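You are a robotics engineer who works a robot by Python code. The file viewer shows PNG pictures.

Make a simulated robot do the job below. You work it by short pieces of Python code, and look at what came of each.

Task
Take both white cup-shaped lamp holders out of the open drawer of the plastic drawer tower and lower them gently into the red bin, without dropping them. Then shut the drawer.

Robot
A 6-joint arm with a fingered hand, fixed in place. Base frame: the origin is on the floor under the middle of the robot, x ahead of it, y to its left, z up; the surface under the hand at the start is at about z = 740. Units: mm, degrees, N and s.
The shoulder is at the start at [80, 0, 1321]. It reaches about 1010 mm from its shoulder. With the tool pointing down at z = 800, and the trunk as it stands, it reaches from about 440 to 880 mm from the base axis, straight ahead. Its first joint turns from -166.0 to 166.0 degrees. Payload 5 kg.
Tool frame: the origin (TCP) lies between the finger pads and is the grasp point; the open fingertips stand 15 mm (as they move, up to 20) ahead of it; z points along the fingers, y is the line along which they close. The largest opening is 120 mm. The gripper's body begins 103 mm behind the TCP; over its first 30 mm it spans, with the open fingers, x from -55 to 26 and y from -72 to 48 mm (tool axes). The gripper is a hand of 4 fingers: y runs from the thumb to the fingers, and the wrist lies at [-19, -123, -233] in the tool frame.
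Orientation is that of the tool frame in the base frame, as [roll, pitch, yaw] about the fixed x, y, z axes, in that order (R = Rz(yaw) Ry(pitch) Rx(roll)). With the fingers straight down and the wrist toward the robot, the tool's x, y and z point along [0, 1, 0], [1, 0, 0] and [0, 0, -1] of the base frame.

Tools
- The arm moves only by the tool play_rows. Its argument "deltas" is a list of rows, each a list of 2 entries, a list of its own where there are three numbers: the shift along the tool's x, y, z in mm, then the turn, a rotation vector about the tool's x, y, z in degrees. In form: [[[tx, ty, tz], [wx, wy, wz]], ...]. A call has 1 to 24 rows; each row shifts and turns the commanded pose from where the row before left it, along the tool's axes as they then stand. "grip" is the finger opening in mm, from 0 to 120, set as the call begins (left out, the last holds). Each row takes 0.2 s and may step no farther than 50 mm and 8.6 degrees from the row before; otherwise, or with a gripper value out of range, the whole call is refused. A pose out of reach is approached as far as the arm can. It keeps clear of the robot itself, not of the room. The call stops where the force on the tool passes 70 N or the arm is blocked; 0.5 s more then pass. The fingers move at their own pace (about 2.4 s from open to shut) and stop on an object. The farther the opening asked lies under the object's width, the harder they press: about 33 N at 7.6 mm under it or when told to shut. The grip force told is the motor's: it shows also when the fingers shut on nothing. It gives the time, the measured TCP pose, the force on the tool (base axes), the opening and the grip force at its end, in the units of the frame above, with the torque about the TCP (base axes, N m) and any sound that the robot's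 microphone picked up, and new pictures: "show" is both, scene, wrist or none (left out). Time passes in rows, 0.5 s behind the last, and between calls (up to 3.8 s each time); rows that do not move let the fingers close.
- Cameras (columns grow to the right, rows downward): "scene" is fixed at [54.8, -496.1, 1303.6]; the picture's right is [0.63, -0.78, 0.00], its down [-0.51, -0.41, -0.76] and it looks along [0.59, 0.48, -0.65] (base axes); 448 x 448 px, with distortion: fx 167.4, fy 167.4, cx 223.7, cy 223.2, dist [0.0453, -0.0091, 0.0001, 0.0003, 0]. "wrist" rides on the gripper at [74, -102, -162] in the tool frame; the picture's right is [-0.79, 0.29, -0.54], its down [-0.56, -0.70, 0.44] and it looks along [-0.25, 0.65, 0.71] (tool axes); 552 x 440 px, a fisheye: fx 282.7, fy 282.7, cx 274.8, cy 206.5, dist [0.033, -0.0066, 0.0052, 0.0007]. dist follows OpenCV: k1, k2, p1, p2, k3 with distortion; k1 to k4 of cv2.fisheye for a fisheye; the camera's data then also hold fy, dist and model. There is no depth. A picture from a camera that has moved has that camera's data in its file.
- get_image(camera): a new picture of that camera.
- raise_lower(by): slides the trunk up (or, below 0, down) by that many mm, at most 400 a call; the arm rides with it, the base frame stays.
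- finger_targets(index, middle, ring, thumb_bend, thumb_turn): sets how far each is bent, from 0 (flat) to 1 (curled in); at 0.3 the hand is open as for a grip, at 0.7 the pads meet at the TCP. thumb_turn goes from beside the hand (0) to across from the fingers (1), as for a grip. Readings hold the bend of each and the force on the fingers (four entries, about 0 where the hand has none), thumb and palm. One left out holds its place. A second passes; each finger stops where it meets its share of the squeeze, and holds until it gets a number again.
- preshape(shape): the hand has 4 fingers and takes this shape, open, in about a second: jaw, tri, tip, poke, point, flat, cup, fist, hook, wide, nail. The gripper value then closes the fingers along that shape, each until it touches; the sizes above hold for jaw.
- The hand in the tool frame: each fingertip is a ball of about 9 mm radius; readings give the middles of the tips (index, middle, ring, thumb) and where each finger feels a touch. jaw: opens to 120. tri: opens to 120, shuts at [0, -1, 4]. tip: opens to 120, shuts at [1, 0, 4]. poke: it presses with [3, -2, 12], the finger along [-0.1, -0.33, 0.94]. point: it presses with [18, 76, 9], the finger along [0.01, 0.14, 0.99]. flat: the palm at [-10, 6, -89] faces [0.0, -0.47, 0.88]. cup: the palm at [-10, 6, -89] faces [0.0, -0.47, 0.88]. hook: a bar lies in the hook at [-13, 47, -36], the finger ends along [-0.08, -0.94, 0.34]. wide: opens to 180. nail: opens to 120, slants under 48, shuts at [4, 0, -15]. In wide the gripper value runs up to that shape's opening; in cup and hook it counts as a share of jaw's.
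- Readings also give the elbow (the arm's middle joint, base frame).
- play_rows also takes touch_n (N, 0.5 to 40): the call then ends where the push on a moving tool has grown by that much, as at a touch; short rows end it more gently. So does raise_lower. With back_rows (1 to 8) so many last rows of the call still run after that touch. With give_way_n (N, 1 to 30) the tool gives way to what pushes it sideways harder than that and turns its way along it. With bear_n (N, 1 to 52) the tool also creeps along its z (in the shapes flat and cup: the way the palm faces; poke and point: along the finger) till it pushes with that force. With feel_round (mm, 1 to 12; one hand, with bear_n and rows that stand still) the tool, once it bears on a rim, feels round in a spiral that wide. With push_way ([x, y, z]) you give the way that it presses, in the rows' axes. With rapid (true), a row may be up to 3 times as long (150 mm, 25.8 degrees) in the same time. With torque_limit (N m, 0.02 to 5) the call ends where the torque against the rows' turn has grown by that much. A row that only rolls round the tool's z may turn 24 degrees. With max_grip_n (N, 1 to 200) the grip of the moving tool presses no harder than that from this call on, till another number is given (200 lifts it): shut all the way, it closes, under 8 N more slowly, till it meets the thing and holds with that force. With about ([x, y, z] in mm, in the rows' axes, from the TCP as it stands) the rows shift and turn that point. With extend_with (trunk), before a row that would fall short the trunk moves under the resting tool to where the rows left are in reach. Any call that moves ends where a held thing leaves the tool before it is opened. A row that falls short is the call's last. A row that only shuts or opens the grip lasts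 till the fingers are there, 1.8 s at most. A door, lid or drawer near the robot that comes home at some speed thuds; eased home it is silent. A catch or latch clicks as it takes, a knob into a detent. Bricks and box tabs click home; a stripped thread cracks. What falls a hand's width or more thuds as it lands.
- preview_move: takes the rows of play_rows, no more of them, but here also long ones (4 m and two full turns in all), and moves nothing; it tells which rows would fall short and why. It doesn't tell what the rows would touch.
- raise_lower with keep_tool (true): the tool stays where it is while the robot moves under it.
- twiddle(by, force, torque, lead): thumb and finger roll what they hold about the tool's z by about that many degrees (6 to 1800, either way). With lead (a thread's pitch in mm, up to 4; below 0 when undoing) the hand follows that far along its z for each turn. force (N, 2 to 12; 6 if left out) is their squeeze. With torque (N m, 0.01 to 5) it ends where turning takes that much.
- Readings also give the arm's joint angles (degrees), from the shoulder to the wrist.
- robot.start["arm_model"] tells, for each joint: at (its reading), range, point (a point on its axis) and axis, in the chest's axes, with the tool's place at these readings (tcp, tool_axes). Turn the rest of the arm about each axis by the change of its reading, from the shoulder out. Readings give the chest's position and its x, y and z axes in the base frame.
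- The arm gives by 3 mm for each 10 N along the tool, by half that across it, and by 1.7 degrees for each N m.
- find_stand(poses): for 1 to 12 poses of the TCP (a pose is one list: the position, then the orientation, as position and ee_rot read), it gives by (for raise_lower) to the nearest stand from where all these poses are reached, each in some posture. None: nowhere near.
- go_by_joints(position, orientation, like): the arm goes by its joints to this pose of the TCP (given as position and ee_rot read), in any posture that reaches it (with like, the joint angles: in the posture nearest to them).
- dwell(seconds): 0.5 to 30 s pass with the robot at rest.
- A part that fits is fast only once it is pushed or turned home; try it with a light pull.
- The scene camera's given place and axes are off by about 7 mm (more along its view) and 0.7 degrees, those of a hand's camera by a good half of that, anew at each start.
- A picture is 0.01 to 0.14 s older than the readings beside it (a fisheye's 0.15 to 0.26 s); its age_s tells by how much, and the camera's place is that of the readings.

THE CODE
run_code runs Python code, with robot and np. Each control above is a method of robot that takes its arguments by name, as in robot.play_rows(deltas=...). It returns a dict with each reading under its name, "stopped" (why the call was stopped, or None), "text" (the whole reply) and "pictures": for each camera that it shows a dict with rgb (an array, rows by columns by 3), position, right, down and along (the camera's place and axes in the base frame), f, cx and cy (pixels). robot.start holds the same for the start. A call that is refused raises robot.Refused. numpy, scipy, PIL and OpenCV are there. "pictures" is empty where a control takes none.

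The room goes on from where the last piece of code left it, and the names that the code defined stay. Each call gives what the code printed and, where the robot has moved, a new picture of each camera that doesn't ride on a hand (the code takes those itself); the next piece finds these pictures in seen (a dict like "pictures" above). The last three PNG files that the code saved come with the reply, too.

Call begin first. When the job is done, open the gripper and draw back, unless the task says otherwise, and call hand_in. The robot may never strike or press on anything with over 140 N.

Request:
begin()

```text
The code runs in /workdir/runs/start0.
t: 0.0
position: [681.2, 216.9, 1098.7]
ee_rot: [-180.0, 0.0, 89.9]
ft_force: [-0.8, 0.0, 0.6]
wrist_torque: [0.01, 0.0, 0.0]
gripper_width: 119.5
gripper_force: 0.1
shape: jaw
bend: [0.3, 0.3, 0.3, 0.3, 0.97]
finger forces: [0.1, 0.0, 0.1, 0.1, 0.0, 0.1]
fingertips: [[8.0, 67.9, 4.0], [-14.0, 69.4, 4.4], [-35.5, 68.7, -0.1], [-0.6, -68.7, 2.0]]
joint angles: [-22.6, 44.6, 0.0, 105.3, -14.7, -114.3, 12.2]
elbow: [370.5, 118.1, 1057.7]
trunk travel left (down, up): [-600.0, 240.0]
chest position: [-0.3, -1.0, 1320.7]
chest axes: [[1.0, -0.0002, -0.0001], [0.0002, 1.0, -0.0001], [0.0001, 0.0001, 1.0]]
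at 0 s; pictures: scene
```

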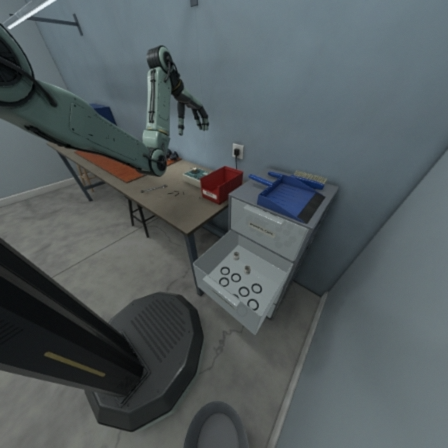

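```python
from PIL import Image
import cv2
s=robot.start
for k,v in s.items():
    if k not in('pictures','text'): print(k,v)
for k,p in s['pictures'].items():
    print(k,{a:b for a,b in p.items() if a!='rgb'})
w=robot.get_image(camera='wrist')
print(w['text'])
p=w['pictures']['wrist']
print({a:b for a,b in p.items() if a!='rgb'})
Image.fromarray(p['rgb']).resize((1104,880),Image.LANCZOS).save('w.png')
sc=s['pictures']['scene']['rgb']
Image.fromarray(sc[140:350,160:370]).resize((1050,1050),Image.BICUBIC).save('s.png')
```

```text
stopped None
t 0.0
position [681.2, 216.9, 1098.7]
ee_rot [-180.0, 0.0, 89.9]
ft_force [-0.8, 0.0, 0.6]
wrist_torque [0.01, 0.0, 0.0]
gripper_width 119.5
gripper_force 0.1
shape jaw
bend [0.3, 0.3, 0.3, 0.3, 0.97]
finger forces [0.1, 0.0, 0.1, 0.1, 0.0, 0.1]
fingertips [[8.0, 67.9, 4.0], [-14.0, 69.4, 4.4], [-35.5, 68.7, -0.1], [-0.6, -68.7, 2.0]]
joint angles [-22.6, 44.6, 0.0, 105.3, -14.7, -114.3, 12.2]
elbow [370.5, 118.1, 1057.7]
trunk travel left (down, up) [-600.0, 240.0]
chest position [-0.3, -1.0, 1320.7]
chest axes [[1.0, -0.0002, -0.0001], [0.0002, 1.0, -0.0001], [0.0001, 0.0001, 1.0]]
arm_model {'at': [-22.57, 44.55, 0.0, 105.33, -14.67, -114.33, 12.25], 'range': [[-164.0, 164.0], [-66.0, 124.0], [0.0, 0.0], [2.0, 147.0], [-164.0, 164.0], [-115.0, 115.0], [-172.0, 172.0]], 'point': [[79.9, -0.1, 105.1], [79.9, -0.1, 0.1], [159.0, 32.8, -86.9], [369.1, 120.1, -262.8], [450.4, 153.9, -188.2], [557.5, 198.4, 11.8], [599.6, 198.5, -44.1]], 'axis': [[0.0001, 0.0001, -1.0], [0.3838, -0.9234, 0.0], [0.0, 0.0, 0.0], [0.3838, -0.9234, 0.0], [0.4633, 0.1925, 0.865], [0.169, -0.9774, 0.127], [0.6018, 0.0003, -0.7987]], 'slides': [False, False, False, False, False, False, False], 'tcp': [680.4, 218.0, -221.2], 'tool_axes': [[0.0004, 1.0, 0.0007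], [1.0, -0.0004, 0.0], [0.0, 0.0007, -1.0]]}
scene {'position': array([  54.8, -496.1, 1303.6]), 'right': array([ 0.6301, -0.7765,  0.    ]), 'down': array([-0.5061, -0.4107, -0.7584]), 'along': array([ 0.5889,  0.4779, -0.6518]), 'f': 167.4, 'cx': 223.7, 'cy': 223.2, 'fy': 167.4, 'dist': array([ 0.0453, -0.0091,  0.0001,  0.0003,  0.    ]), 'model': 'radial', 'age_s': 0.097}
wrist {'position': array([ 579.3,  292.4, 1261.3]), 'right': array([ 0.2895, -0.7885,  0.5428]), 'down': array([-0.6998, -0.5613, -0.442 ]), 'along': array([ 0.6531, -0.2517, -0.7141]), 'f': 282.7, 'cx': 274.8, 'cy': 206.5, 'fy': 282.7, 'dist': array([ 0.033 , -0.0066,  0.0052,  0.0007]), 'model': 'fisheye', 'age_s': 0.224}
taken
{'position': array([ 579.3,  292.4, 1261.3]), 'right': array([ 0.2895, -0.7885,  0.5428]), 'down': array([-0.6998, -0.5613, -0.442 ]), 'along': array([ 0.6531, -0.2517, -0.7141]), 'f': 282.7, 'cx': 274.8, 'cy': 206.5, 'fy': 282.7, 'dist': array([ 0.033 , -0.0066,  0.0052,  0.0007]), 'model': 'fisheye', 'age_s': 0.224}
at 0 s; pictures: w.png, s.png
```

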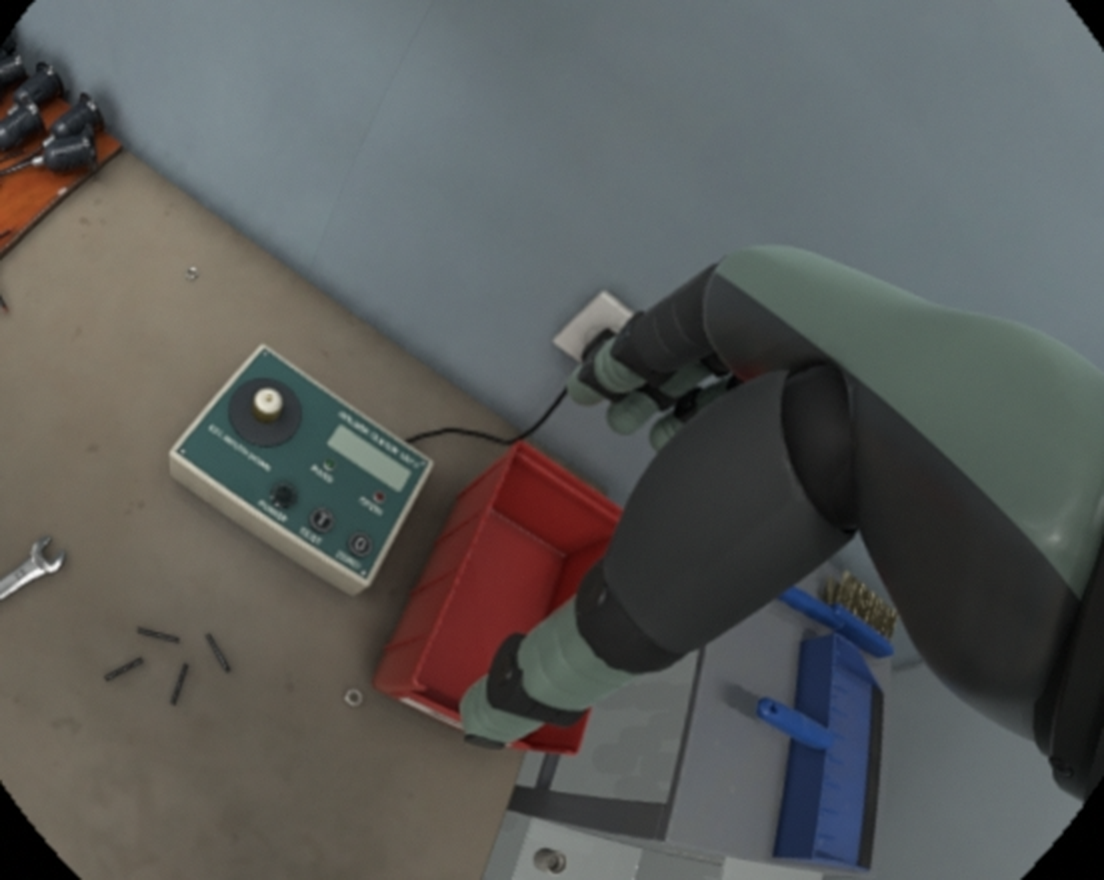

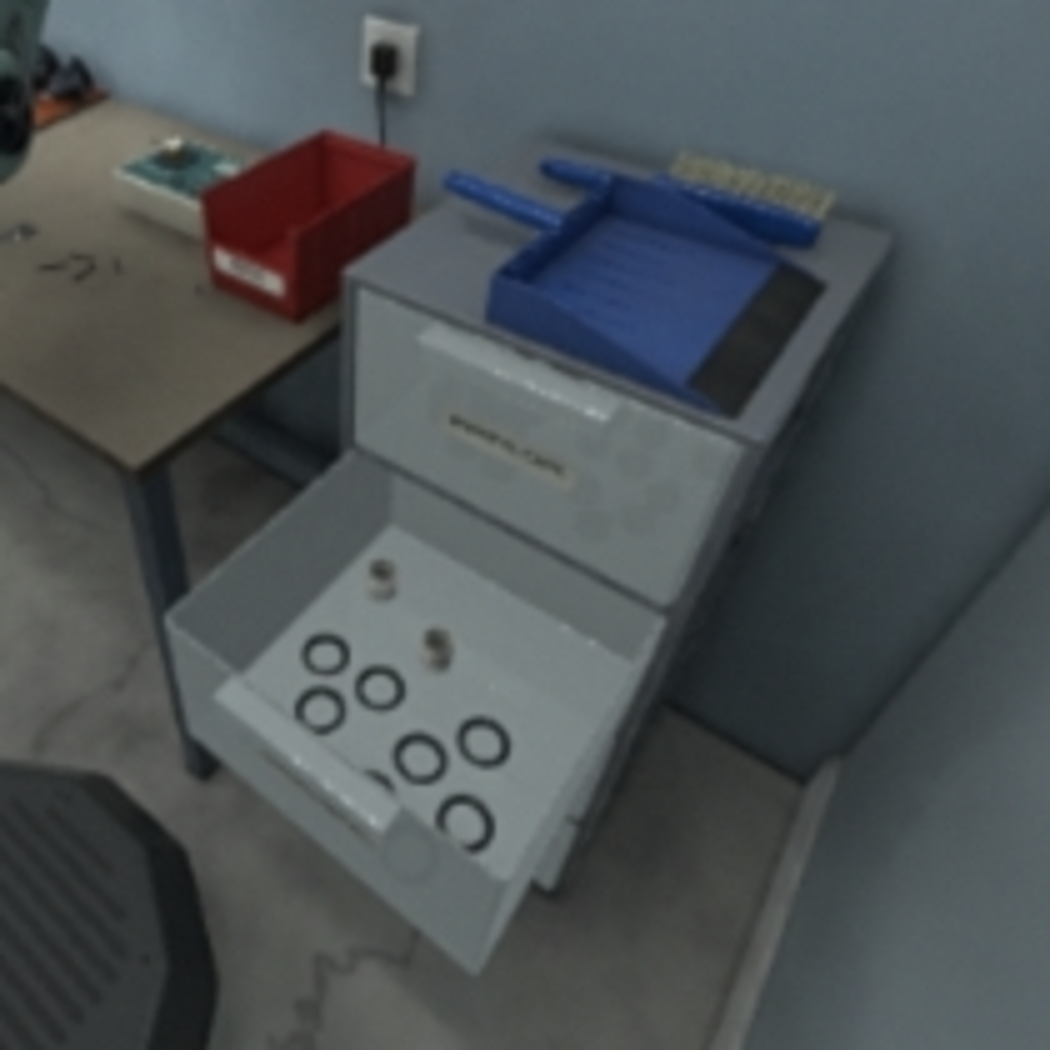

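```python
from scipy.spatial.transform import Rotation as Rot
np.set_printoptions(precision=1,suppress=True,linewidth=150)
def KD(p):
    return np.array([[p['f'],0,p['cx']],[0,p['fy'],p['cy']],[0,0,1.]]),np.array(p['dist'],float)
def Rc(p): return np.array([p['right'],p['down'],p['along']]).T
def ray(p,u,v):
    K,D=KD(p); pt=np.array([[[u,v]]],float)
    if p['model']=='fisheye': n=cv2.fisheye.undistortPoints(pt,K,D)[0,0]
    else: n=cv2.undistortPointsIter(pt,K,D,None,None,(3,100,1e-9))[0,0]
    d=Rc(p)@np.array([n[0],n[1],1]); return np.array(p['position'],float),d/np.linalg.norm(d)
def proj(p,P):
    P=np.atleast_2d(np.array(P,float)); K,D=KD(p)
    c=(P-p['position'])@Rc(p)
    if p['model']=='fisheye':
        r=np.hypot(c[:,0],c[:,1]); th=np.arctan2(r,c[:,2])
        td=th*(1+D[0]*th**2+D[1]*th**4+D[2]*th**6+D[3]*th**8)
        return np.c_[K[0,0]*td*c[:,0]/r+K[0,2],K[1,1]*td*c[:,1]/r+K[1,2]]
    return cv2.projectPoints(c,np.zeros(3),np.zeros(3),K,D)[0][:,0]
def onz(p,u,v,z):
    o,d=ray(p,u,v); return o+d*(z-o[2])/d[2]
def tri(*obs):
    A=np.zeros((3,3));b=np.zeros(3);rs=[]
    for p,u,v in obs:
        o,d=ray(p,u,v);M=np.eye(3)-np.outer(d,d);A+=M;b+=M@o;rs.append((o,M))
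    X=np.linalg.solve(A,b); return X,np.array([np.linalg.norm(M@(X-o)) for o,M in rs])
S0=s['pictures']['scene']; W0=p
def sp(x,y): return (S0,160+(x+.5)/5-.5,140+(y+.5)/5-.5)
def wp(P,x,y,k=2): return (P,(x+.5)/k-.5,(y+.5)/k-.5)
print('holder1 top',tri(sp(381,570),wp(W0,545,860)))
print('bin back left top',tri(sp(325,131),wp(W0,521,443)))
print('bin front left top',tri(sp(203,192),wp(W0,411,690)))
print('bin front right top',tri(sp(297,230),wp(W0,578,752)))
print('tower front left top',tri(sp(344,272),wp(W0,665,842)))
print('dustpan handle',tri(sp(450,180),wp(W0,762,706)))
print('bench corner',onz(*sp(137,470),740))
for z in (500,550,600,650):
    print(z,[onz(*sp(*q),z) for q in [(168,615),(478,972),(665,615),(355,450)]])
for z in (400,450,500):
    print(z,[onz(*sp(*q),z) for q in [(392,525),(381,590),(436,660),(505,880)]])
```

```text
holder1 top (array([ 556.5, -176.8,  576.7]), array([1.9, 1.9]))
bin back left top (array([883.8, 170.5, 876.2]), array([1.5, 1.5]))
bin front left top (array([654.2, 169.1, 876.4]), array([6.6, 6.6]))
bin front right top (array([658.3,  27.4, 877.1]), array([1.8, 1.8]))
tower front left top (array([606.7, -75.3, 889.1]), array([1.6, 1.6]))
dustpan handle (array([ 736.5, -104.9,  942.6]), array([1.5, 1.5]))
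bench corner [393.3   5.8 740. ]
500 [array([399.5,  10.1, 500. ]), array([ 319.2, -448.4,  500. ]), array([ 760.6, -432.3,  500. ]), array([757.7,  11.7, 500. ])]
550 [array([378.1, -21.4, 550. ]), array([ 302.7, -451.4,  550. ]), array([ 716.7, -436.3,  550. ]), array([714. , -19.9, 550. ])]
600 [array([356.6, -52.9, 600. ]), array([ 286.3, -454.4,  600. ]), array([ 672.8, -440.3,  600. ]), array([670.3, -51.5, 600. ])]
650 [array([335.2, -84.4, 650. ]), array([ 269.8, -457.3,  650. ]), array([ 628.9, -444.2,  650. ]), array([626.5, -83.1, 650. ])]
400 [array([752.5, -62.5, 400. ]), array([ 648.7, -118.1,  400. ]), array([ 605. , -233.3,  400. ]), array([ 437.2, -423.2,  400. ])]
450 [array([713.9, -86.5, 450. ]), array([ 615.8, -139. ,  450. ]), array([ 574.6, -247.8,  450. ]), array([ 416.1, -427.2,  450. ])]
500 [array([ 675.3, -110.5,  500. ]), array([ 582.9, -160. ,  500. ]), array([ 544.1, -262.4,  500. ]), array([ 394.9, -431.2,  500. ])]
at 0 s; pictures: none, as the robot has not moved
```

```python
from scipy.optimize import least_squares
AM=s['arm_model']
def fk(q,chest=(0,0,1321)):
    T=np.eye(4); pts=[]
    for i in range(7):
        a=np.array(AM['axis'][i]);pt=np.array(AM['point'][i])
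        pts.append((T@np.r_[pt,1])[:3]+chest)
        if np.linalg.norm(a)<.5: continue
        R=Rot.from_rotvec(a/np.linalg.norm(a)*np.radians(q[i]-AM['at'][i])).as_matrix()
        M=np.eye(4);M[:3,:3]=R;M[:3,3]=pt-R@pt;T=T@M
    return (T@np.r_[AM['tcp'],1])[:3]+chest, T[:3,:3]@np.array(AM['tool_axes']).T, np.array(pts)
def ik(P,R,q0,chest=(0,0,1321)):
    idx=[0,1,3,4,5,6];lo=np.array(AM['range'])[idx,0];hi=np.array(AM['range'])[idx,1]
    def f(x):
        q=np.zeros(7);q[idx]=x;p,r,_=fk(q,chest)
        return np.r_[p-P,Rot.from_matrix(r@R.T).as_rotvec()*300]
    r=least_squares(f,np.clip(np.array(q0)[idx],lo+.1,hi-.1),bounds=(lo,hi))
    q=np.zeros(7);q[idx]=r.x;return q,np.linalg.norm(r.fun)
last=s
def pose(r=None):
    r=r or last
    return np.array(r['position'],float),Rot.from_euler('xyz',r['ee_rot'],degrees=True).as_matrix()
def eul(R): return Rot.from_matrix(R).as_euler('xyz',degrees=True).tolist()
R0=np.array([[0,1,0],[1,0,0],[0,0,-1.]]).T
def Rz(a): return Rot.from_euler('z',a,degrees=True).as_matrix()
def Ry(a): return Rot.from_euler('y',a,degrees=True).as_matrix()
def Rx(a): return Rot.from_euler('x',a,degrees=True).as_matrix()
def mkrows(P0,Ra,P1,Rb,step=30,astep=6):
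    rv=Rot.from_matrix(Ra.T@Rb).as_rotvec()
    n=int(max(1,np.ceil(np.linalg.norm(P1-P0)/step),np.ceil(np.degrees(np.linalg.norm(rv))/astep)))
    rows=[]
    for i in range(n):
        Ri=Ra@Rot.from_rotvec(rv*i/n).as_matrix()
        rows.append([(Ri.T@(P1-P0)/n).tolist(),np.degrees(rv/n).tolist()])
    return rows
def rep(r):
    global last
    last=r
    print('t',r['t'],'pos',r['position'],'rot',r['ee_rot'],'F',r['ft_force'],'T',r['wrist_torque'],'w',r['gripper_width'],'gf',r['gripper_force'],'stop',r['stopped'])
    print('   q',r['joint angles'],'elbow',r['elbow'],'chest z',r['chest position'][2],'ff',r['finger forces'])
    known=('t:','position','ee_rot','ft_force','wrist_torque','gripper_','shape','bend','finger forces','fingertips','joint angles','elbow','trunk travel','chest')
    for l in r['text'].split('\n'):
        if not l.startswith(known): print('   >>',l)
    return r
def goto(P1,Rb=None,step=30,astep=6,**kw):
    P0,Ra=pose(); P1=np.array(P1,float); Rb=Ra if Rb is None else Rb
    rows=mkrows(P0,Ra,P1,Rb,step,astep)
    for i in range(0,len(rows),24):
        r=robot.play_rows(deltas=rows[i:i+24],**kw)
        if r['stopped']: break
    return rep(r)
def prev(P1,Rb=None):
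    P0,Ra=pose(); Rb=Ra if Rb is None else Rb
    rows=mkrows(P0,Ra,np.array(P1,float),Rb,45,8)
    print(robot.preview_move(deltas=rows[:24])['text'])
def wpic(name='w.png',k=2):
    p=robot.get_image(camera='wrist')['pictures']['wrist']
    Image.fromarray(p['rgb']).resize((552*k,440*k),Image.BICUBIC).save(name); return p
def spic(name='s.png'):
    p=robot.get_image(camera='scene')['pictures']['scene']
    Image.fromarray(p['rgb'][140:350,160:370]).resize((1050,1050),Image.BICUBIC).save(name); return p
for P,R in [((450,-200,1000),R0),((450,-250,950),Ry(20)@R0),((450,-300,950),Rz(-30)@Ry(20)@R0),((556,-177,550),Rz(-90)@R0),((556,-177,550),Rz(90)@R0),((556,-177,550),Ry(-30)@R0)]:
    q,e=ik(np.array(P),R,s['joint angles']); print(P,q,e,fk(q)[2][[3,5]])
prev((450,-200,1000))
```

```text
(450, -200, 1000) [  42.1   12.     0.   138.9   27.9 -115.   -21.5] 25.996977684493906 [[ 170.8  -82.2  931. ]
 [ 318.7 -215.8 1209. ]]
(450, -250, 950) [  39.1   16.     0.   121.1   13.3 -115.   -30.5] 62.084640767513 [[ 196.   -94.6  940.6]
 [ 397.3 -258.4 1163.5]]
(450, -300, 950) [  42.5   19.9    0.   117.7    4.7 -115.    -9.5] 45.38029692222524 [[ 208.8 -118.   951.4]
 [ 399.1 -292.4 1175.9]]
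(556, -177, 550) [  6.8  17.3   0.   51.1 -39.8 -68.9  98.2] 5.97013926834315e-13 [[236.8 -18.7 944. ]
 [536.6 -54.2 783.1]]
(556, -177, 550) [  30.9   41.2    0.    11.9   32.   -73.  -135.7] 30.84915599102773 [[ 335.  -152.8 1040.3]
 [ 548.3 -280.6  805.4]]
(556, -177, 550) [  37.8    3.6    0.    51.3   99.9  -34.9 -118.8] 2.4104269747618557e-12 [[ 130.8  -39.5  917.3]
 [ 333.  -196.4  690.3]]
would fall short: row 1, 2, 3, 4, 5, 6, 7, 8, 9, 10 (row 1: joint 5 at its end (1 is at the shoulder); short by 23.0 mm and 0.0 degrees; the last pose is in reach with the trunk moved by 50.0 mm; with extend_with the robot looks for a place from which the rows are in reach)
fingertips at the last pose, as now bent (base frame): [[517.0, -191.0, 996.0], [518.0, -213.0, 995.0], [518.0, -235.0, 1000.0], [380.0, -199.0, 998.0]]
at 0 s; pictures: scene
```

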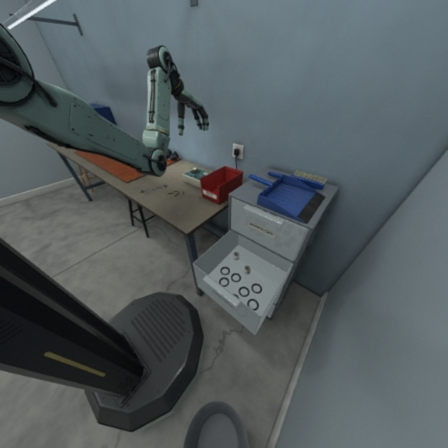

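```python
rep(robot.raise_lower(by=150,keep_tool=True))
prev((430,-230,1050))
```

```text
t 2.8 pos [678.9, 218.0, 1097.7] rot [-179.9, 0.0, 89.9] F [-0.1, 0.1, 0.0] T [0.02, -0.02, 0.02] w 119.8 gf 0.0 stop None
   q [-22.6, 29.9, 0.0, 101.3, -13.4, -96.2, 16.9] elbow [299.4, 90.9, 1135.9] chest z 1471.0 ff [0.0, 0.0, 0.0, 0.0, 0.0, 0.1]
every row is in reach
fingertips at the last pose, as now bent (base frame): [[500.0, -223.0, 1047.0], [501.0, -245.0, 1046.0], [501.0, -267.0, 1051.0], [363.0, -231.0, 1049.0]]
at 3 s; pictures: scene
```

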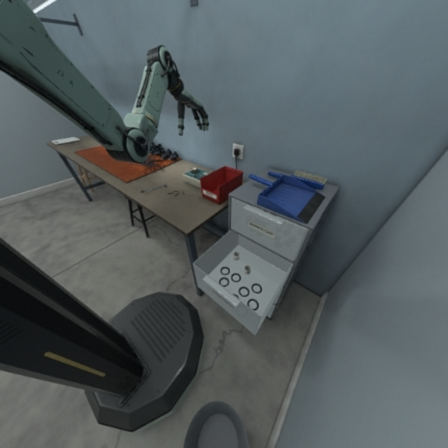

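```python
goto((600,20,1070),R0); robot.dwell(seconds=.5); W1=wpic('w1.png')
goto((430,-300,1000),R0); robot.dwell(seconds=.5); W2=wpic('w2.png')
```

```text
t 5.0 pos [598.1, 21.0, 1075.4] rot [-180.0, -0.1, 89.9] F [0.7, -0.1, -0.7] T [-0.01, -0.01, -0.01] w 119.8 gf 0.0 stop None
   q [-0.1, 13.9, 0.0, 123.3, 0.0, -100.2, 0.1] elbow [218.8, 0.5, 1086.6] chest z 1470.9 ff [0.0, 0.0, 0.1, 0.0, 0.1, 0.1]
   >> joints allow a turn about the tool's z of: [60.0, -60.0]
t 8.6 pos [431.9, -305.4, 997.9] rot [179.9, -0.2, 90.0] F [-0.1, -1.0, -0.2] T [-0.02, 0.06, 0.0] w 119.8 gf 0.0 stop None
   q [54.8, 7.8, 0.0, 116.2, 30.1, -99.2, -43.2] elbow [134.0, -76.4, 1074.2] chest z 1470.8 ff [0.1, 0.1, 0.1, 0.0, 0.0, 0.0]
   >> joints allow a turn about the tool's z of: [110.0, -30.0]
at 9 s; pictures: scene, w1.png, w2.png
```

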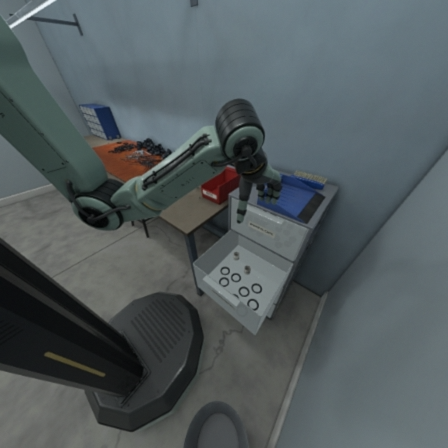

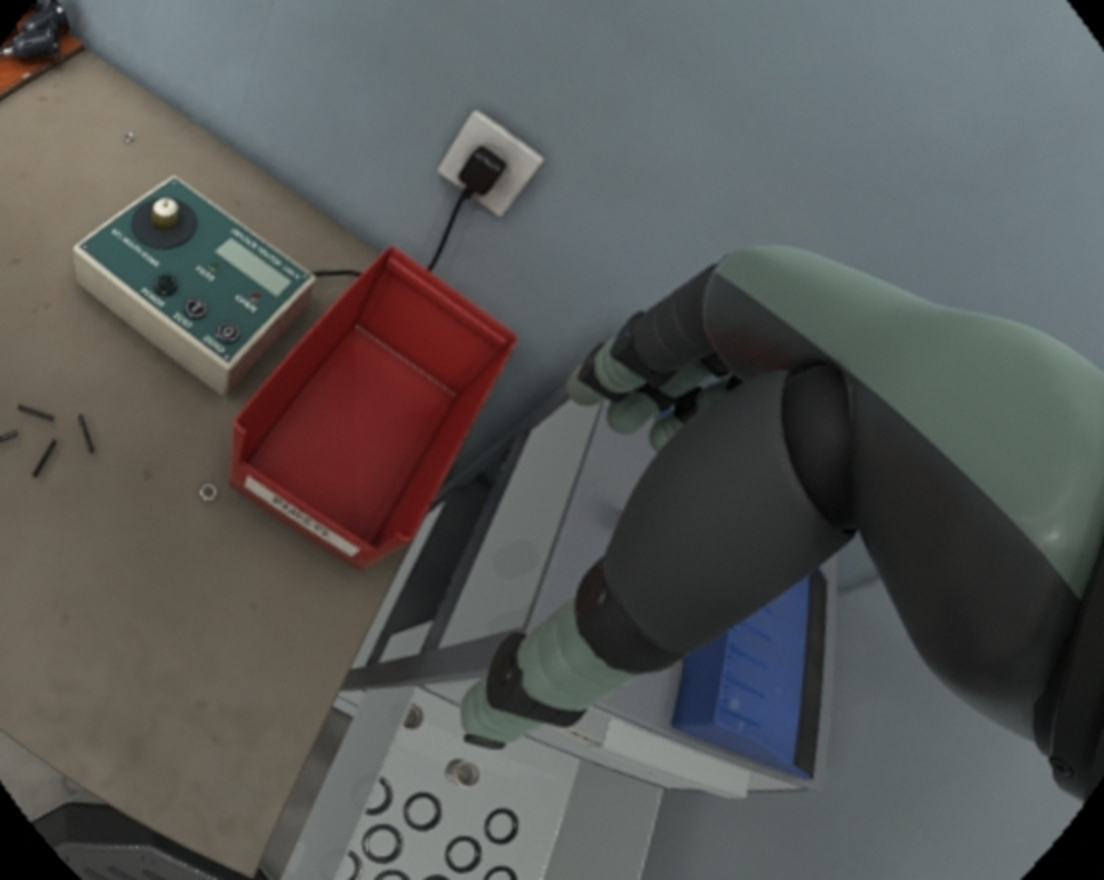

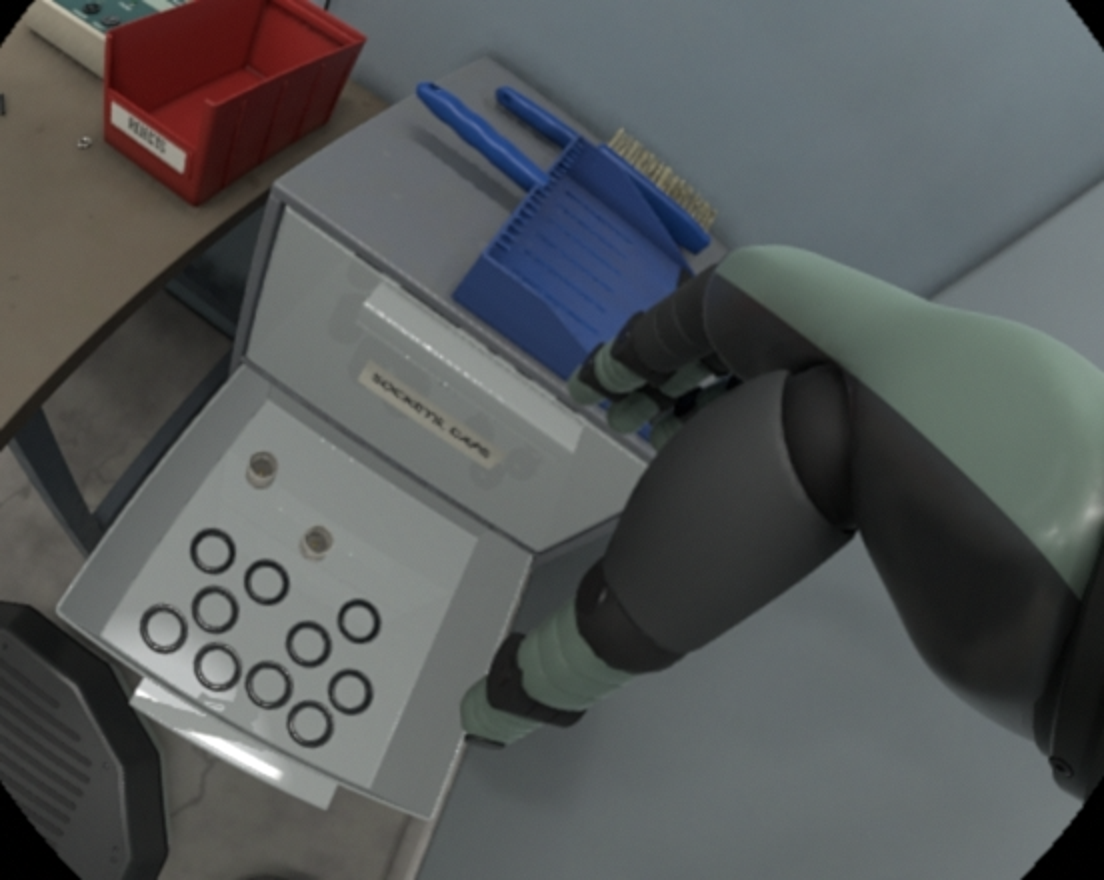

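```python
print('h1',tri(wp(W1,411,715),wp(W2,262,463),sp(381,570),wp(W0,545,859)))
print('h2',tri(wp(W1,460,771),wp(W2,316,541),sp(436,641)))
print('tower FL top',tri(sp(344,272),wp(W0,665,842),wp(W2,275,184)))
print('drawer rear left rim',tri(sp(355,450),wp(W1,415,688),wp(W2,245,362)))
print('drawer rear right rim',tri(sp(665,615),wp(W1,662,789),wp(W2,533,553)))
print('drawer front left rim',tri(sp(168,615),wp(W2,58,609)))
print('drawer front right rim',tri(sp(478,972),wp(W2,428,818)))
print('floor rear left',tri(sp(392,525),wp(W2,268,399)))
print('handle L',tri(sp(215,695),wp(W2,132,704)),'R',tri(sp(384,836),wp(W2,327,809)))
print('upper handle R',tri(sp(612,420),wp(W2,573,451),wp(W1,745,797)),'L',tri(sp(418,340),wp(W2,362,303)))
for a,b,c in [((325,654),(212,551),None),((380,688),(266,582),(422,811)),((485,742),(359,621),(501,826)),((420,758),(308,644),(463,854)),((320,710),(215,609),(382,844))]:
    o=[sp(*a),wp(W2,*b)]+([wp(W1,*c)] if c else [])
    print('ring',tri(*o))
print('bin BL',tri(sp(325,131),wp(W0,521,443),wp(W1,391,247)))
print('bin BR',tri(sp(414,157),wp(W1,516,338),wp(W2,365,38)))
print('bin FL top',tri(wp(W1,236,421),wp(W2,108,32),sp(203,192)))
print('bin FR top',tri(wp(W1,409,541),wp(W2,214,104),sp(297,230)))
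print('bin FR bottom',tri(wp(W1,361,567),wp(W2,196,206),sp(297,322)))
print('bin FL bottom',tri(wp(W1,231,484),wp(W2,105,142),sp(212,281)))
print('bin in floor BL',tri(wp(W1,357,327),wp(W2,246,66),wp(W0,493,511)))
print('nut',tri(wp(W1,207,492),wp(W2,85,143),wp(W0,353,697)))
```

```text
h1 (array([ 572.4, -157.4,  563.2]), array([34.4,  1.5, 12.5, 27.7]))
h2 (array([ 557.5, -248.8,  496.6]), array([6.8, 7.1, 7.8]))
tower FL top (array([606.6, -77.9, 887.4]), array([3.3, 2. , 3.2]))
drawer rear left rim (array([608. , -91.6, 662.9]), array([5.8, 6.5, 2.9]))
drawer rear right rim (array([ 605.7, -444.5,  667.8]), array([5.9, 5.4, 2.4]))
drawer front left rim (array([ 323.1, -100.4,  676.8]), array([1., 1.]))
drawer front right rim (array([ 304.3, -463.3,  589.9]), array([17.1, 17.1]))
floor rear left (array([ 680. , -105.1,  491.2]), array([2.3, 2.3]))
handle L (array([ 295.4, -186.1,  670.3]), array([1., 1.])) R (array([ 294.8, -359.7,  662.7]), array([1.5, 1.5]))
upper handle R (array([ 581.3, -359. ,  871.1]), array([4.3, 2.8, 2.4])) L (array([ 573.8, -183.6,  877.2]), array([1., 1.]))
ring (array([ 475.4, -158.9,  492.8]), array([1.8, 1.8]))
ring (array([ 486.1, -225.8,  473. ]), array([5.1, 4.1, 4. ]))
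ring (array([ 504. , -346.3,  473.2]), array([5.8, 3.8, 4.4]))
ring (array([ 447.5, -304.1,  473.9]), array([4.8, 3.8, 3.8]))
ring (array([ 424.7, -191.1,  473.6]), array([4.4, 3.4, 4.2]))
bin BL (array([883. , 170.5, 875.6]), array([2.4, 0.7, 1.9]))
bin BR (array([878.3,  25.4, 877.9]), array([5.9, 1.8, 6. ]))
bin FL top (array([659.5, 169.4, 873.2]), array([3.2, 3. , 4.3]))
bin FR top (array([654.9,  24.5, 875.7]), array([2.8, 3.5, 4.6]))
bin FR bottom (array([659.9,  29.7, 754.9]), array([2.2, 5. , 4.5]))
bin FL bottom (array([657.6, 163.4, 756.9]), array([2.3, 7.3, 6.3]))
bin in floor BL (array([860. , 148.6, 776.4]), array([10.9,  6.7, 10.6]))
nut (array([642.8, 179. , 745.7]), array([1.6, 2.2, 1. ]))
at 9 s; pictures: none, as the robot has not moved
```

```python
goto((430,-330,780),R0); robot.dwell(seconds=.5); W3=wpic('w1.png')
goto((440,-200,760),Rz(-20)@R0); robot.dwell(seconds=.5); W4=wpic('w2.png')
```

```text
t 11.1 pos [432.1, -325.6, 777.9] rot [180.0, -0.1, 90.0] F [0.4, 0.3, 0.0] T [0.01, 0.03, -0.01] w 119.8 gf 0.1 stop None
   q [56.5, 5.6, 0.0, 81.0, 32.8, -67.7, -64.0] elbow [122.0, -63.6, 1070.9] chest z 1470.8 ff [0.1, 0.1, 0.0, 0.0, 0.0, 0.1]
   >> joints allow a turn about the tool's z of: [200.0, -100.0]
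t 13.0 pos [438.4, -202.5, 762.6] rot [179.8, 0.4, 69.9] F [-0.1, -0.9, -0.8] T [0.01, 0.01, -0.02] w 119.8 gf 0.1 stop None
   q [36.7, -10.8, 0.0, 95.6, 12.9, -49.4, -22.1] elbow [49.9, 23.5, 1066.0] chest z 1470.8 ff [0.0, 0.0, 0.0, 0.0, 0.0, 0.0]
   >> joints allow a turn about the tool's z of: [170.0, -160.0]
at 13 s; pictures: scene, w1.png, w2.png
```

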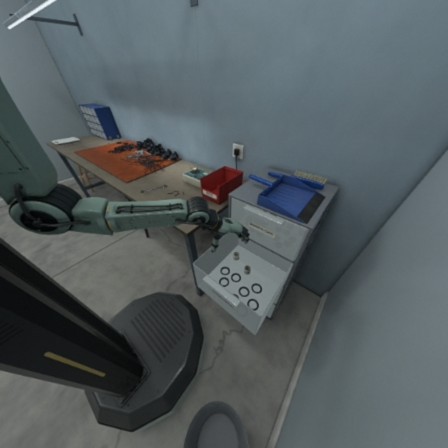

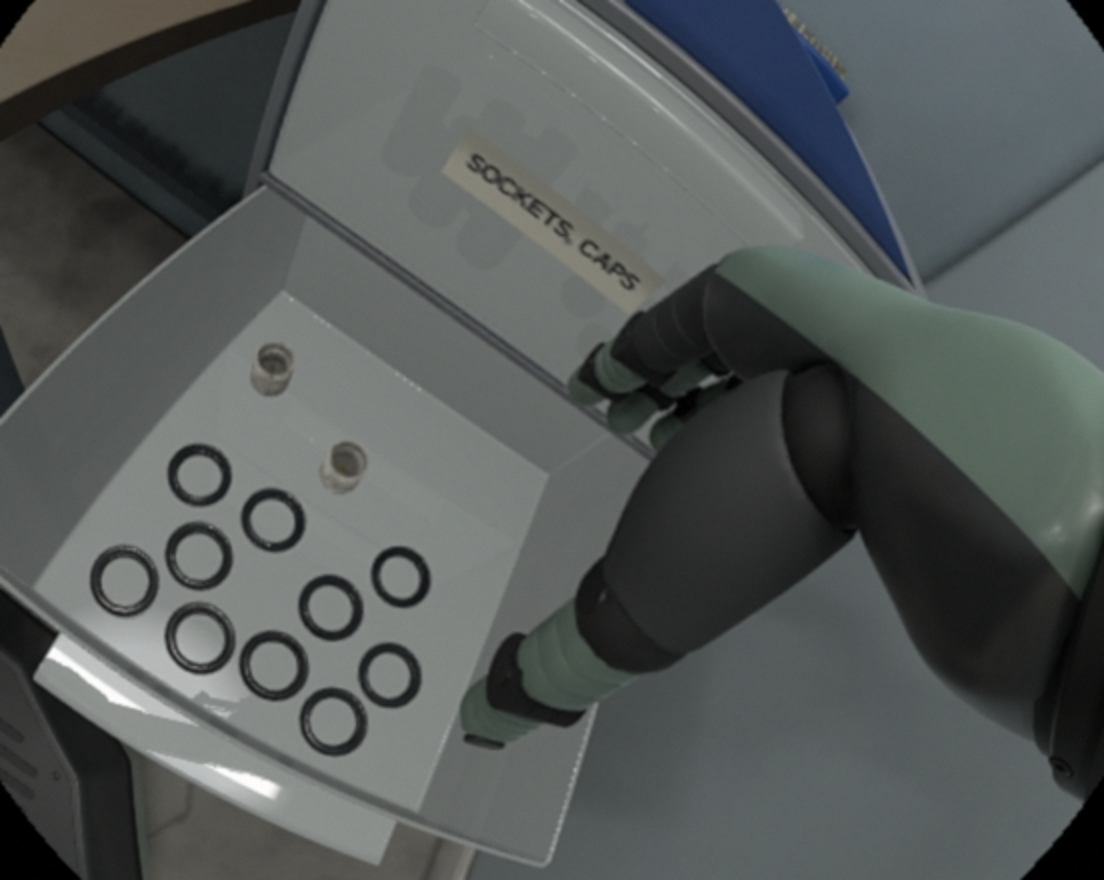

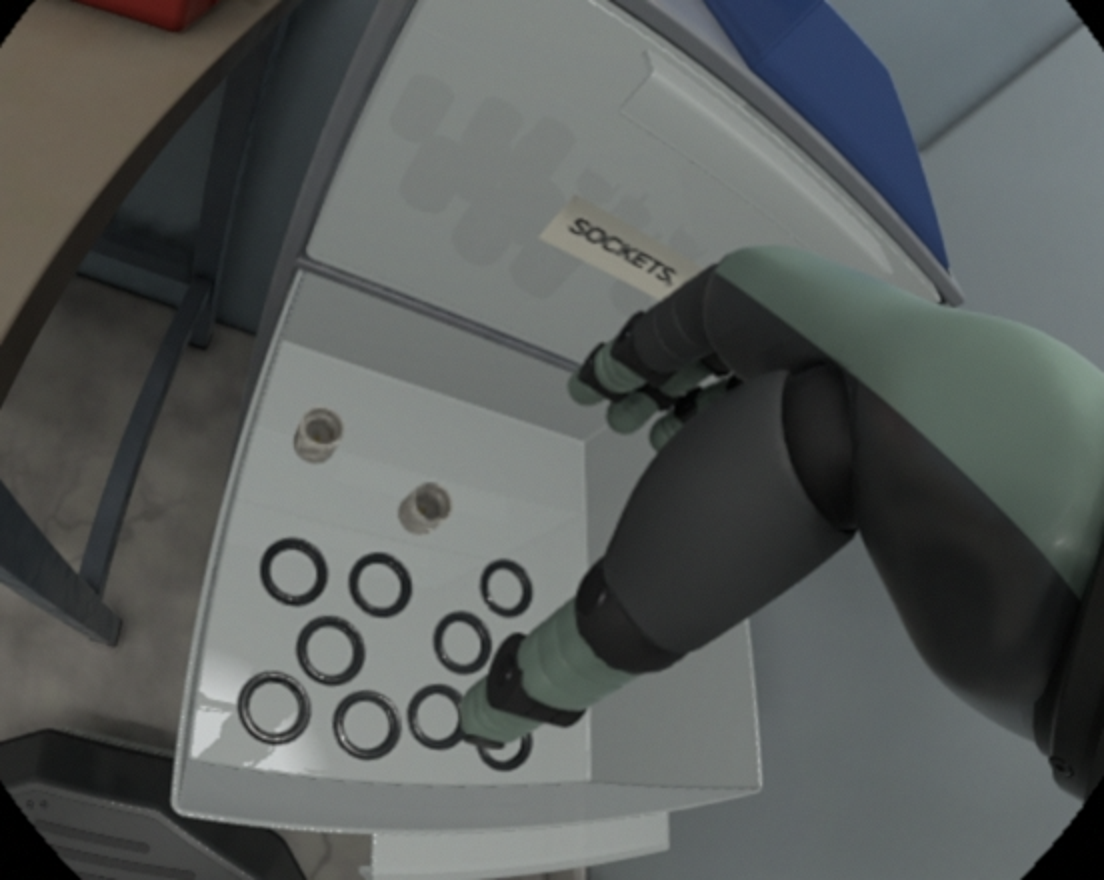

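```python
def crop(P,u,v,h=20,k=12):
    return np.array(Image.fromarray(P['rgb'][v-h:v+h,u-h:u+h]).resize((2*h*k,2*h*k),Image.BICUBIC))
im=np.vstack([np.hstack([crop(W3,136,184),crop(W3,172,233)]),np.hstack([crop(W4,159,217),crop(W4,212,254)])])
im=np.clip((im.astype(float)-40)*2,0,255).astype(np.uint8)
Image.fromarray(im).save('c.png')
print('h1',tri(wp(W2,262,463),wp(W3,274,360),wp(W4,321,428)))
print('h2',tri(wp(W2,318,540),wp(W3,348,459),wp(W4,431,501)))
for a,b,c in [((212,551),(199,475),(294,571)),((266,582),(273,520),(380,584)),((359,621),(401,576),(506,587)),((308,644),(331,607),(462,642)),((215,609),(199,555),(330,650)),((163,628),(124,580),(274,707)),((217,667),(200,638),(366,724))]:
    print('ring',tri(wp(W2,*a),wp(W3,*b),wp(W4,*c)))
print('rear left rim',tri(wp(W2,245,362),wp(W3,266,185),wp(W4,301,270)))
print('front left rim',tri(wp(W2,58,609),wp(W4,173,810)))
print('front right rim',tri(wp(W2,428,818),wp(W3,548,866),wp(W4,761,789)))
print('floor rear right',tri(wp(W2,478,538),wp(W3,549,474),wp(W4,584,441)))
print('floor front right',tri(wp(W2,372,786),wp(W3,419,808),wp(W4,590,779)))
print('handle R',tri(wp(W2,327,809),wp(W3,379,865),wp(W4,668,849)))
```

```text
h1 (array([ 598.2, -148.3,  493. ]), array([1.4, 0.1, 1.4]))
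h2 (array([ 557.1, -254.8,  494.5]), array([1.4, 0.7, 0.8]))
ring (array([ 480.7, -154. ,  462. ]), array([0.3, 0.3, 0.1]))
ring (array([ 485.8, -228. ,  459.7]), array([0.3, 0.3, 0.1]))
ring (array([ 504.3, -350. ,  459.4]), array([0.6, 0.5, 0.1]))
ring (array([ 447. , -307.5,  459.7]), array([0.4, 0.5, 0.2]))
ring (array([ 424. , -192.4,  460.2]), array([0.8, 0.6, 0.7]))
ring (array([ 371.8, -153.2,  462.4]), array([0.4, 0.3, 0.2]))
ring (array([ 367.9, -227.5,  458.3]), array([0.5, 0.4, 0.1]))
rear left rim (array([611.5, -92.1, 654.4]), array([0.4, 0.8, 1.1]))
front left rim (array([320.5, -92.3, 654.6]), array([2., 2.]))
front right rim (array([ 318.8, -446.6,  657.8]), array([1. , 1.6, 0.7]))
floor rear right (array([ 695.2, -449.5,  456.1]), array([0.5, 0.7, 0.4]))
floor front right (array([ 324. , -450.5,  452.3]), array([2.3, 1. , 2.3]))
handle R (array([ 291.7, -361.7,  649.1]), array([1.1, 0.3, 0.8]))
at 13 s; pictures: c.png
```

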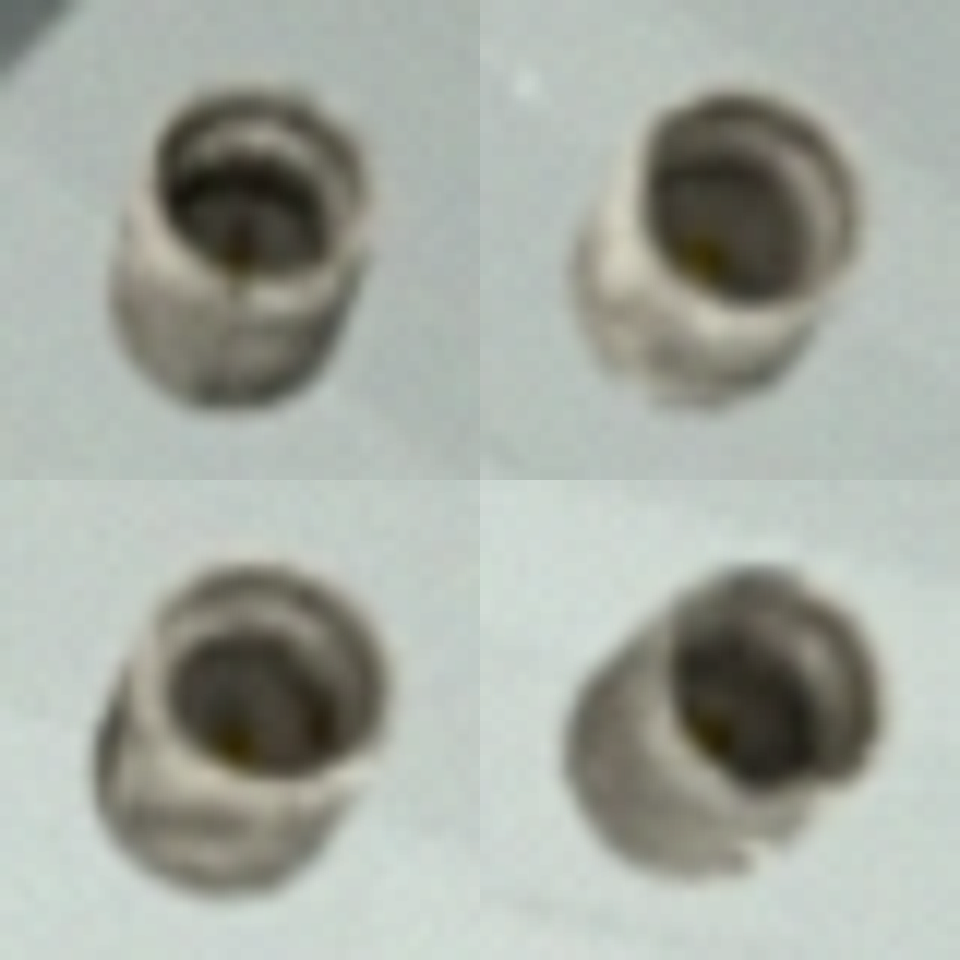

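```python
Rv=np.array([S0['along'],S0['right'],S0['down']]).T
Rv=Rot.from_matrix(Rv).as_matrix()
ch=np.array(last['chest position'])
for P in [(300,-370,950),(330,-380,950),(350,-400,950),(320,-400,1000)]:
    for R in (Rv,Rz(-51)@R0, Rz(-51)@Rx(-25)@R0):
        q,e=ik(np.array(P),R,last['joint angles'],ch); print(P,q,round(e,1),fk(q,ch)[2][[3,5]].ravel())
print(Rv, Rz(-51)@Rx(-25)@R0)
```

```text
(300, -370, 950) [ 36.9  -8.4   0.  117.9 -42.  -76.7  -2.6] 0.0 [  62.4   12.  1062.6  329.  -188.2 1139.4]
(300, -370, 950) [ 65.9  -6.4   0.  123.6   9.  -81.2 -13.4] 0.0 [  76.7    5.3 1062.1  207.5 -286.7 1183. ]
(300, -370, 950) [ 47.2  -8.5   0.  123.2 -22.7 -77.1  -7.2] 0.0 [  64.8   15.  1062.6  285.4 -223.6 1169.4]
(330, -380, 950) [ 35.2  -4.2   0.  113.7 -42.8 -77.9  -1.4] 0.0 [  86.8   -6.  1062.1  359.  -198.2 1139.4]
(330, -380, 950) [ 61.9  -3.3   0.  120.4   6.6 -80.7  -9.8] 0.0 [  86.7  -14.4 1062.3  237.5 -296.7 1183. ]
(330, -380, 950) [ 44.6  -4.5   0.  119.3 -24.3 -78.1  -5. ] 0.0 [  84.2   -5.5 1062.1  315.4 -233.6 1169.4]
(350, -400, 950) [ 36.   -0.3   0.  109.6 -42.5 -77.2  -1.8] 0.0 [ 109.   -22.3 1063.6  379.  -218.2 1139.4]
(350, -400, 950) [ 60.6   0.4   0.  116.4   5.8 -80.3  -8.7] 0.0 [ 100.   -37.3 1064.1  257.5 -316.7 1183. ]
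(350, -400, 950) [ 44.6  -0.6   0.  115.1 -24.3 -77.9  -4.9] 0.0 [ 104.   -25.1 1063.5  335.4 -253.6 1169.4]
(320, -400, 1000) [ 38.9  -1.5   0.  119.6 -39.9 -82.1  -9.8] 0.0 [ 101.6  -18.6 1063.   349.  -218.2 1189.4]
(320, -400, 1000) [ 64.9   1.7   0.  124.2   8.3 -89.7 -11.2] 0.0 [ 101.   -46.8 1065.2  227.5 -316.7 1233. ]
(320, -400, 1000) [ 48.2  -0.6   0.  124.2 -21.6 -85.1 -11.4] 0.0 [ 102.5  -26.6 1063.5  305.4 -253.6 1219.4]
[[ 0.6  0.6 -0.5]
 [ 0.5 -0.8 -0.4]
 [-0.7 -0.  -0.8]] [[ 0.7  0.6 -0.3]
 [ 0.6 -0.8 -0.3]
 [-0.4  0.  -0.9]]
at 13 s; pictures: none, as the robot has not moved
```

```python
goto((400,-280,950),Rz(-30)@R0,grip=70)
goto((320,-380,950),Rv); robot.dwell(seconds=.5)
def overlay(name,k=6,h=90):
    p=robot.get_image(camera='scene')['pictures']['scene']
    P,R=pose()
    c=proj(p,P+R@np.array([0,-50,-110]))[0].astype(int); u0=max(0,c[0]-h);v0=max(0,c[1]-h)
    im=np.array(Image.fromarray(p['rgb'][v0:v0+2*h,u0:u0+2*h]).resize((2*h*k,2*h*k),Image.BICUBIC))
    im=np.clip(im*1.5,0,255).astype(np.uint8)
    def px(t): 
        a=proj(p,P+R@np.array(t,float))[0]; return (int((a[0]-u0+.5)*k),int((a[1]-v0+.5)*k))
    for y in range(-200,101,50):
        for z in range(-300,51,50):
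            cv2.circle(im,px((-15,y,z)),2,(255,255,0),-1); cv2.putText(im,f'{y},{z}',px((-15,y,z)),0,.35,(255,255,0),1)
    for t in last['fingertips']+[[74,-102,-162],[-19,-123,-233]]: cv2.circle(im,px(t),4,(255,0,0),-1)
    Image.fromarray(im).save(name); return p
SA=overlay('o.png'); print(last['fingertips'])
W5=wpic('w1.png')
```

```text
t 15.3 pos [400.9, -279.8, 946.5] rot [-179.9, -0.2, 60.4] F [0.0, 0.1, 0.3] T [-0.01, 0.0, 0.03] w 68.1 gf 0.0 stop None
   q [49.1, -6.6, 0.0, 123.3, 11.8, -81.6, -17.4] elbow [72.7, 6.8, 1059.6] chest z 1470.8 ff [0.0, 0.0, 0.1, 0.0, 0.0, 0.0]
   >> joints allow a turn about the tool's z of: [90.0, -70.0]
t 17.3 pos [322.2, -379.2, 952.7] rot [180.0, 40.9, 38.8] F [-0.3, -0.3, 0.1] T [-0.04, -0.01, -0.01] w 70.2 gf 0.1 stop None
   q [35.9, -5.1, 0.0, 114.9, -42.8, -77.7, -2.0] elbow [83.8, -2.4, 1060.5] chest z 1470.8 ff [0.0, 0.0, 0.1, 0.0, 0.0, 0.1]
   >> joints allow a turn about the tool's z of: [90.0, -80.0]
[[8.3, 43.8, 5.3], [-14.4, 43.6, 5.5], [-35.4, 44.5, 0.5], [0.4, -45.0, 3.4]]
at 18 s; pictures: scene, o.png, w1.png
```

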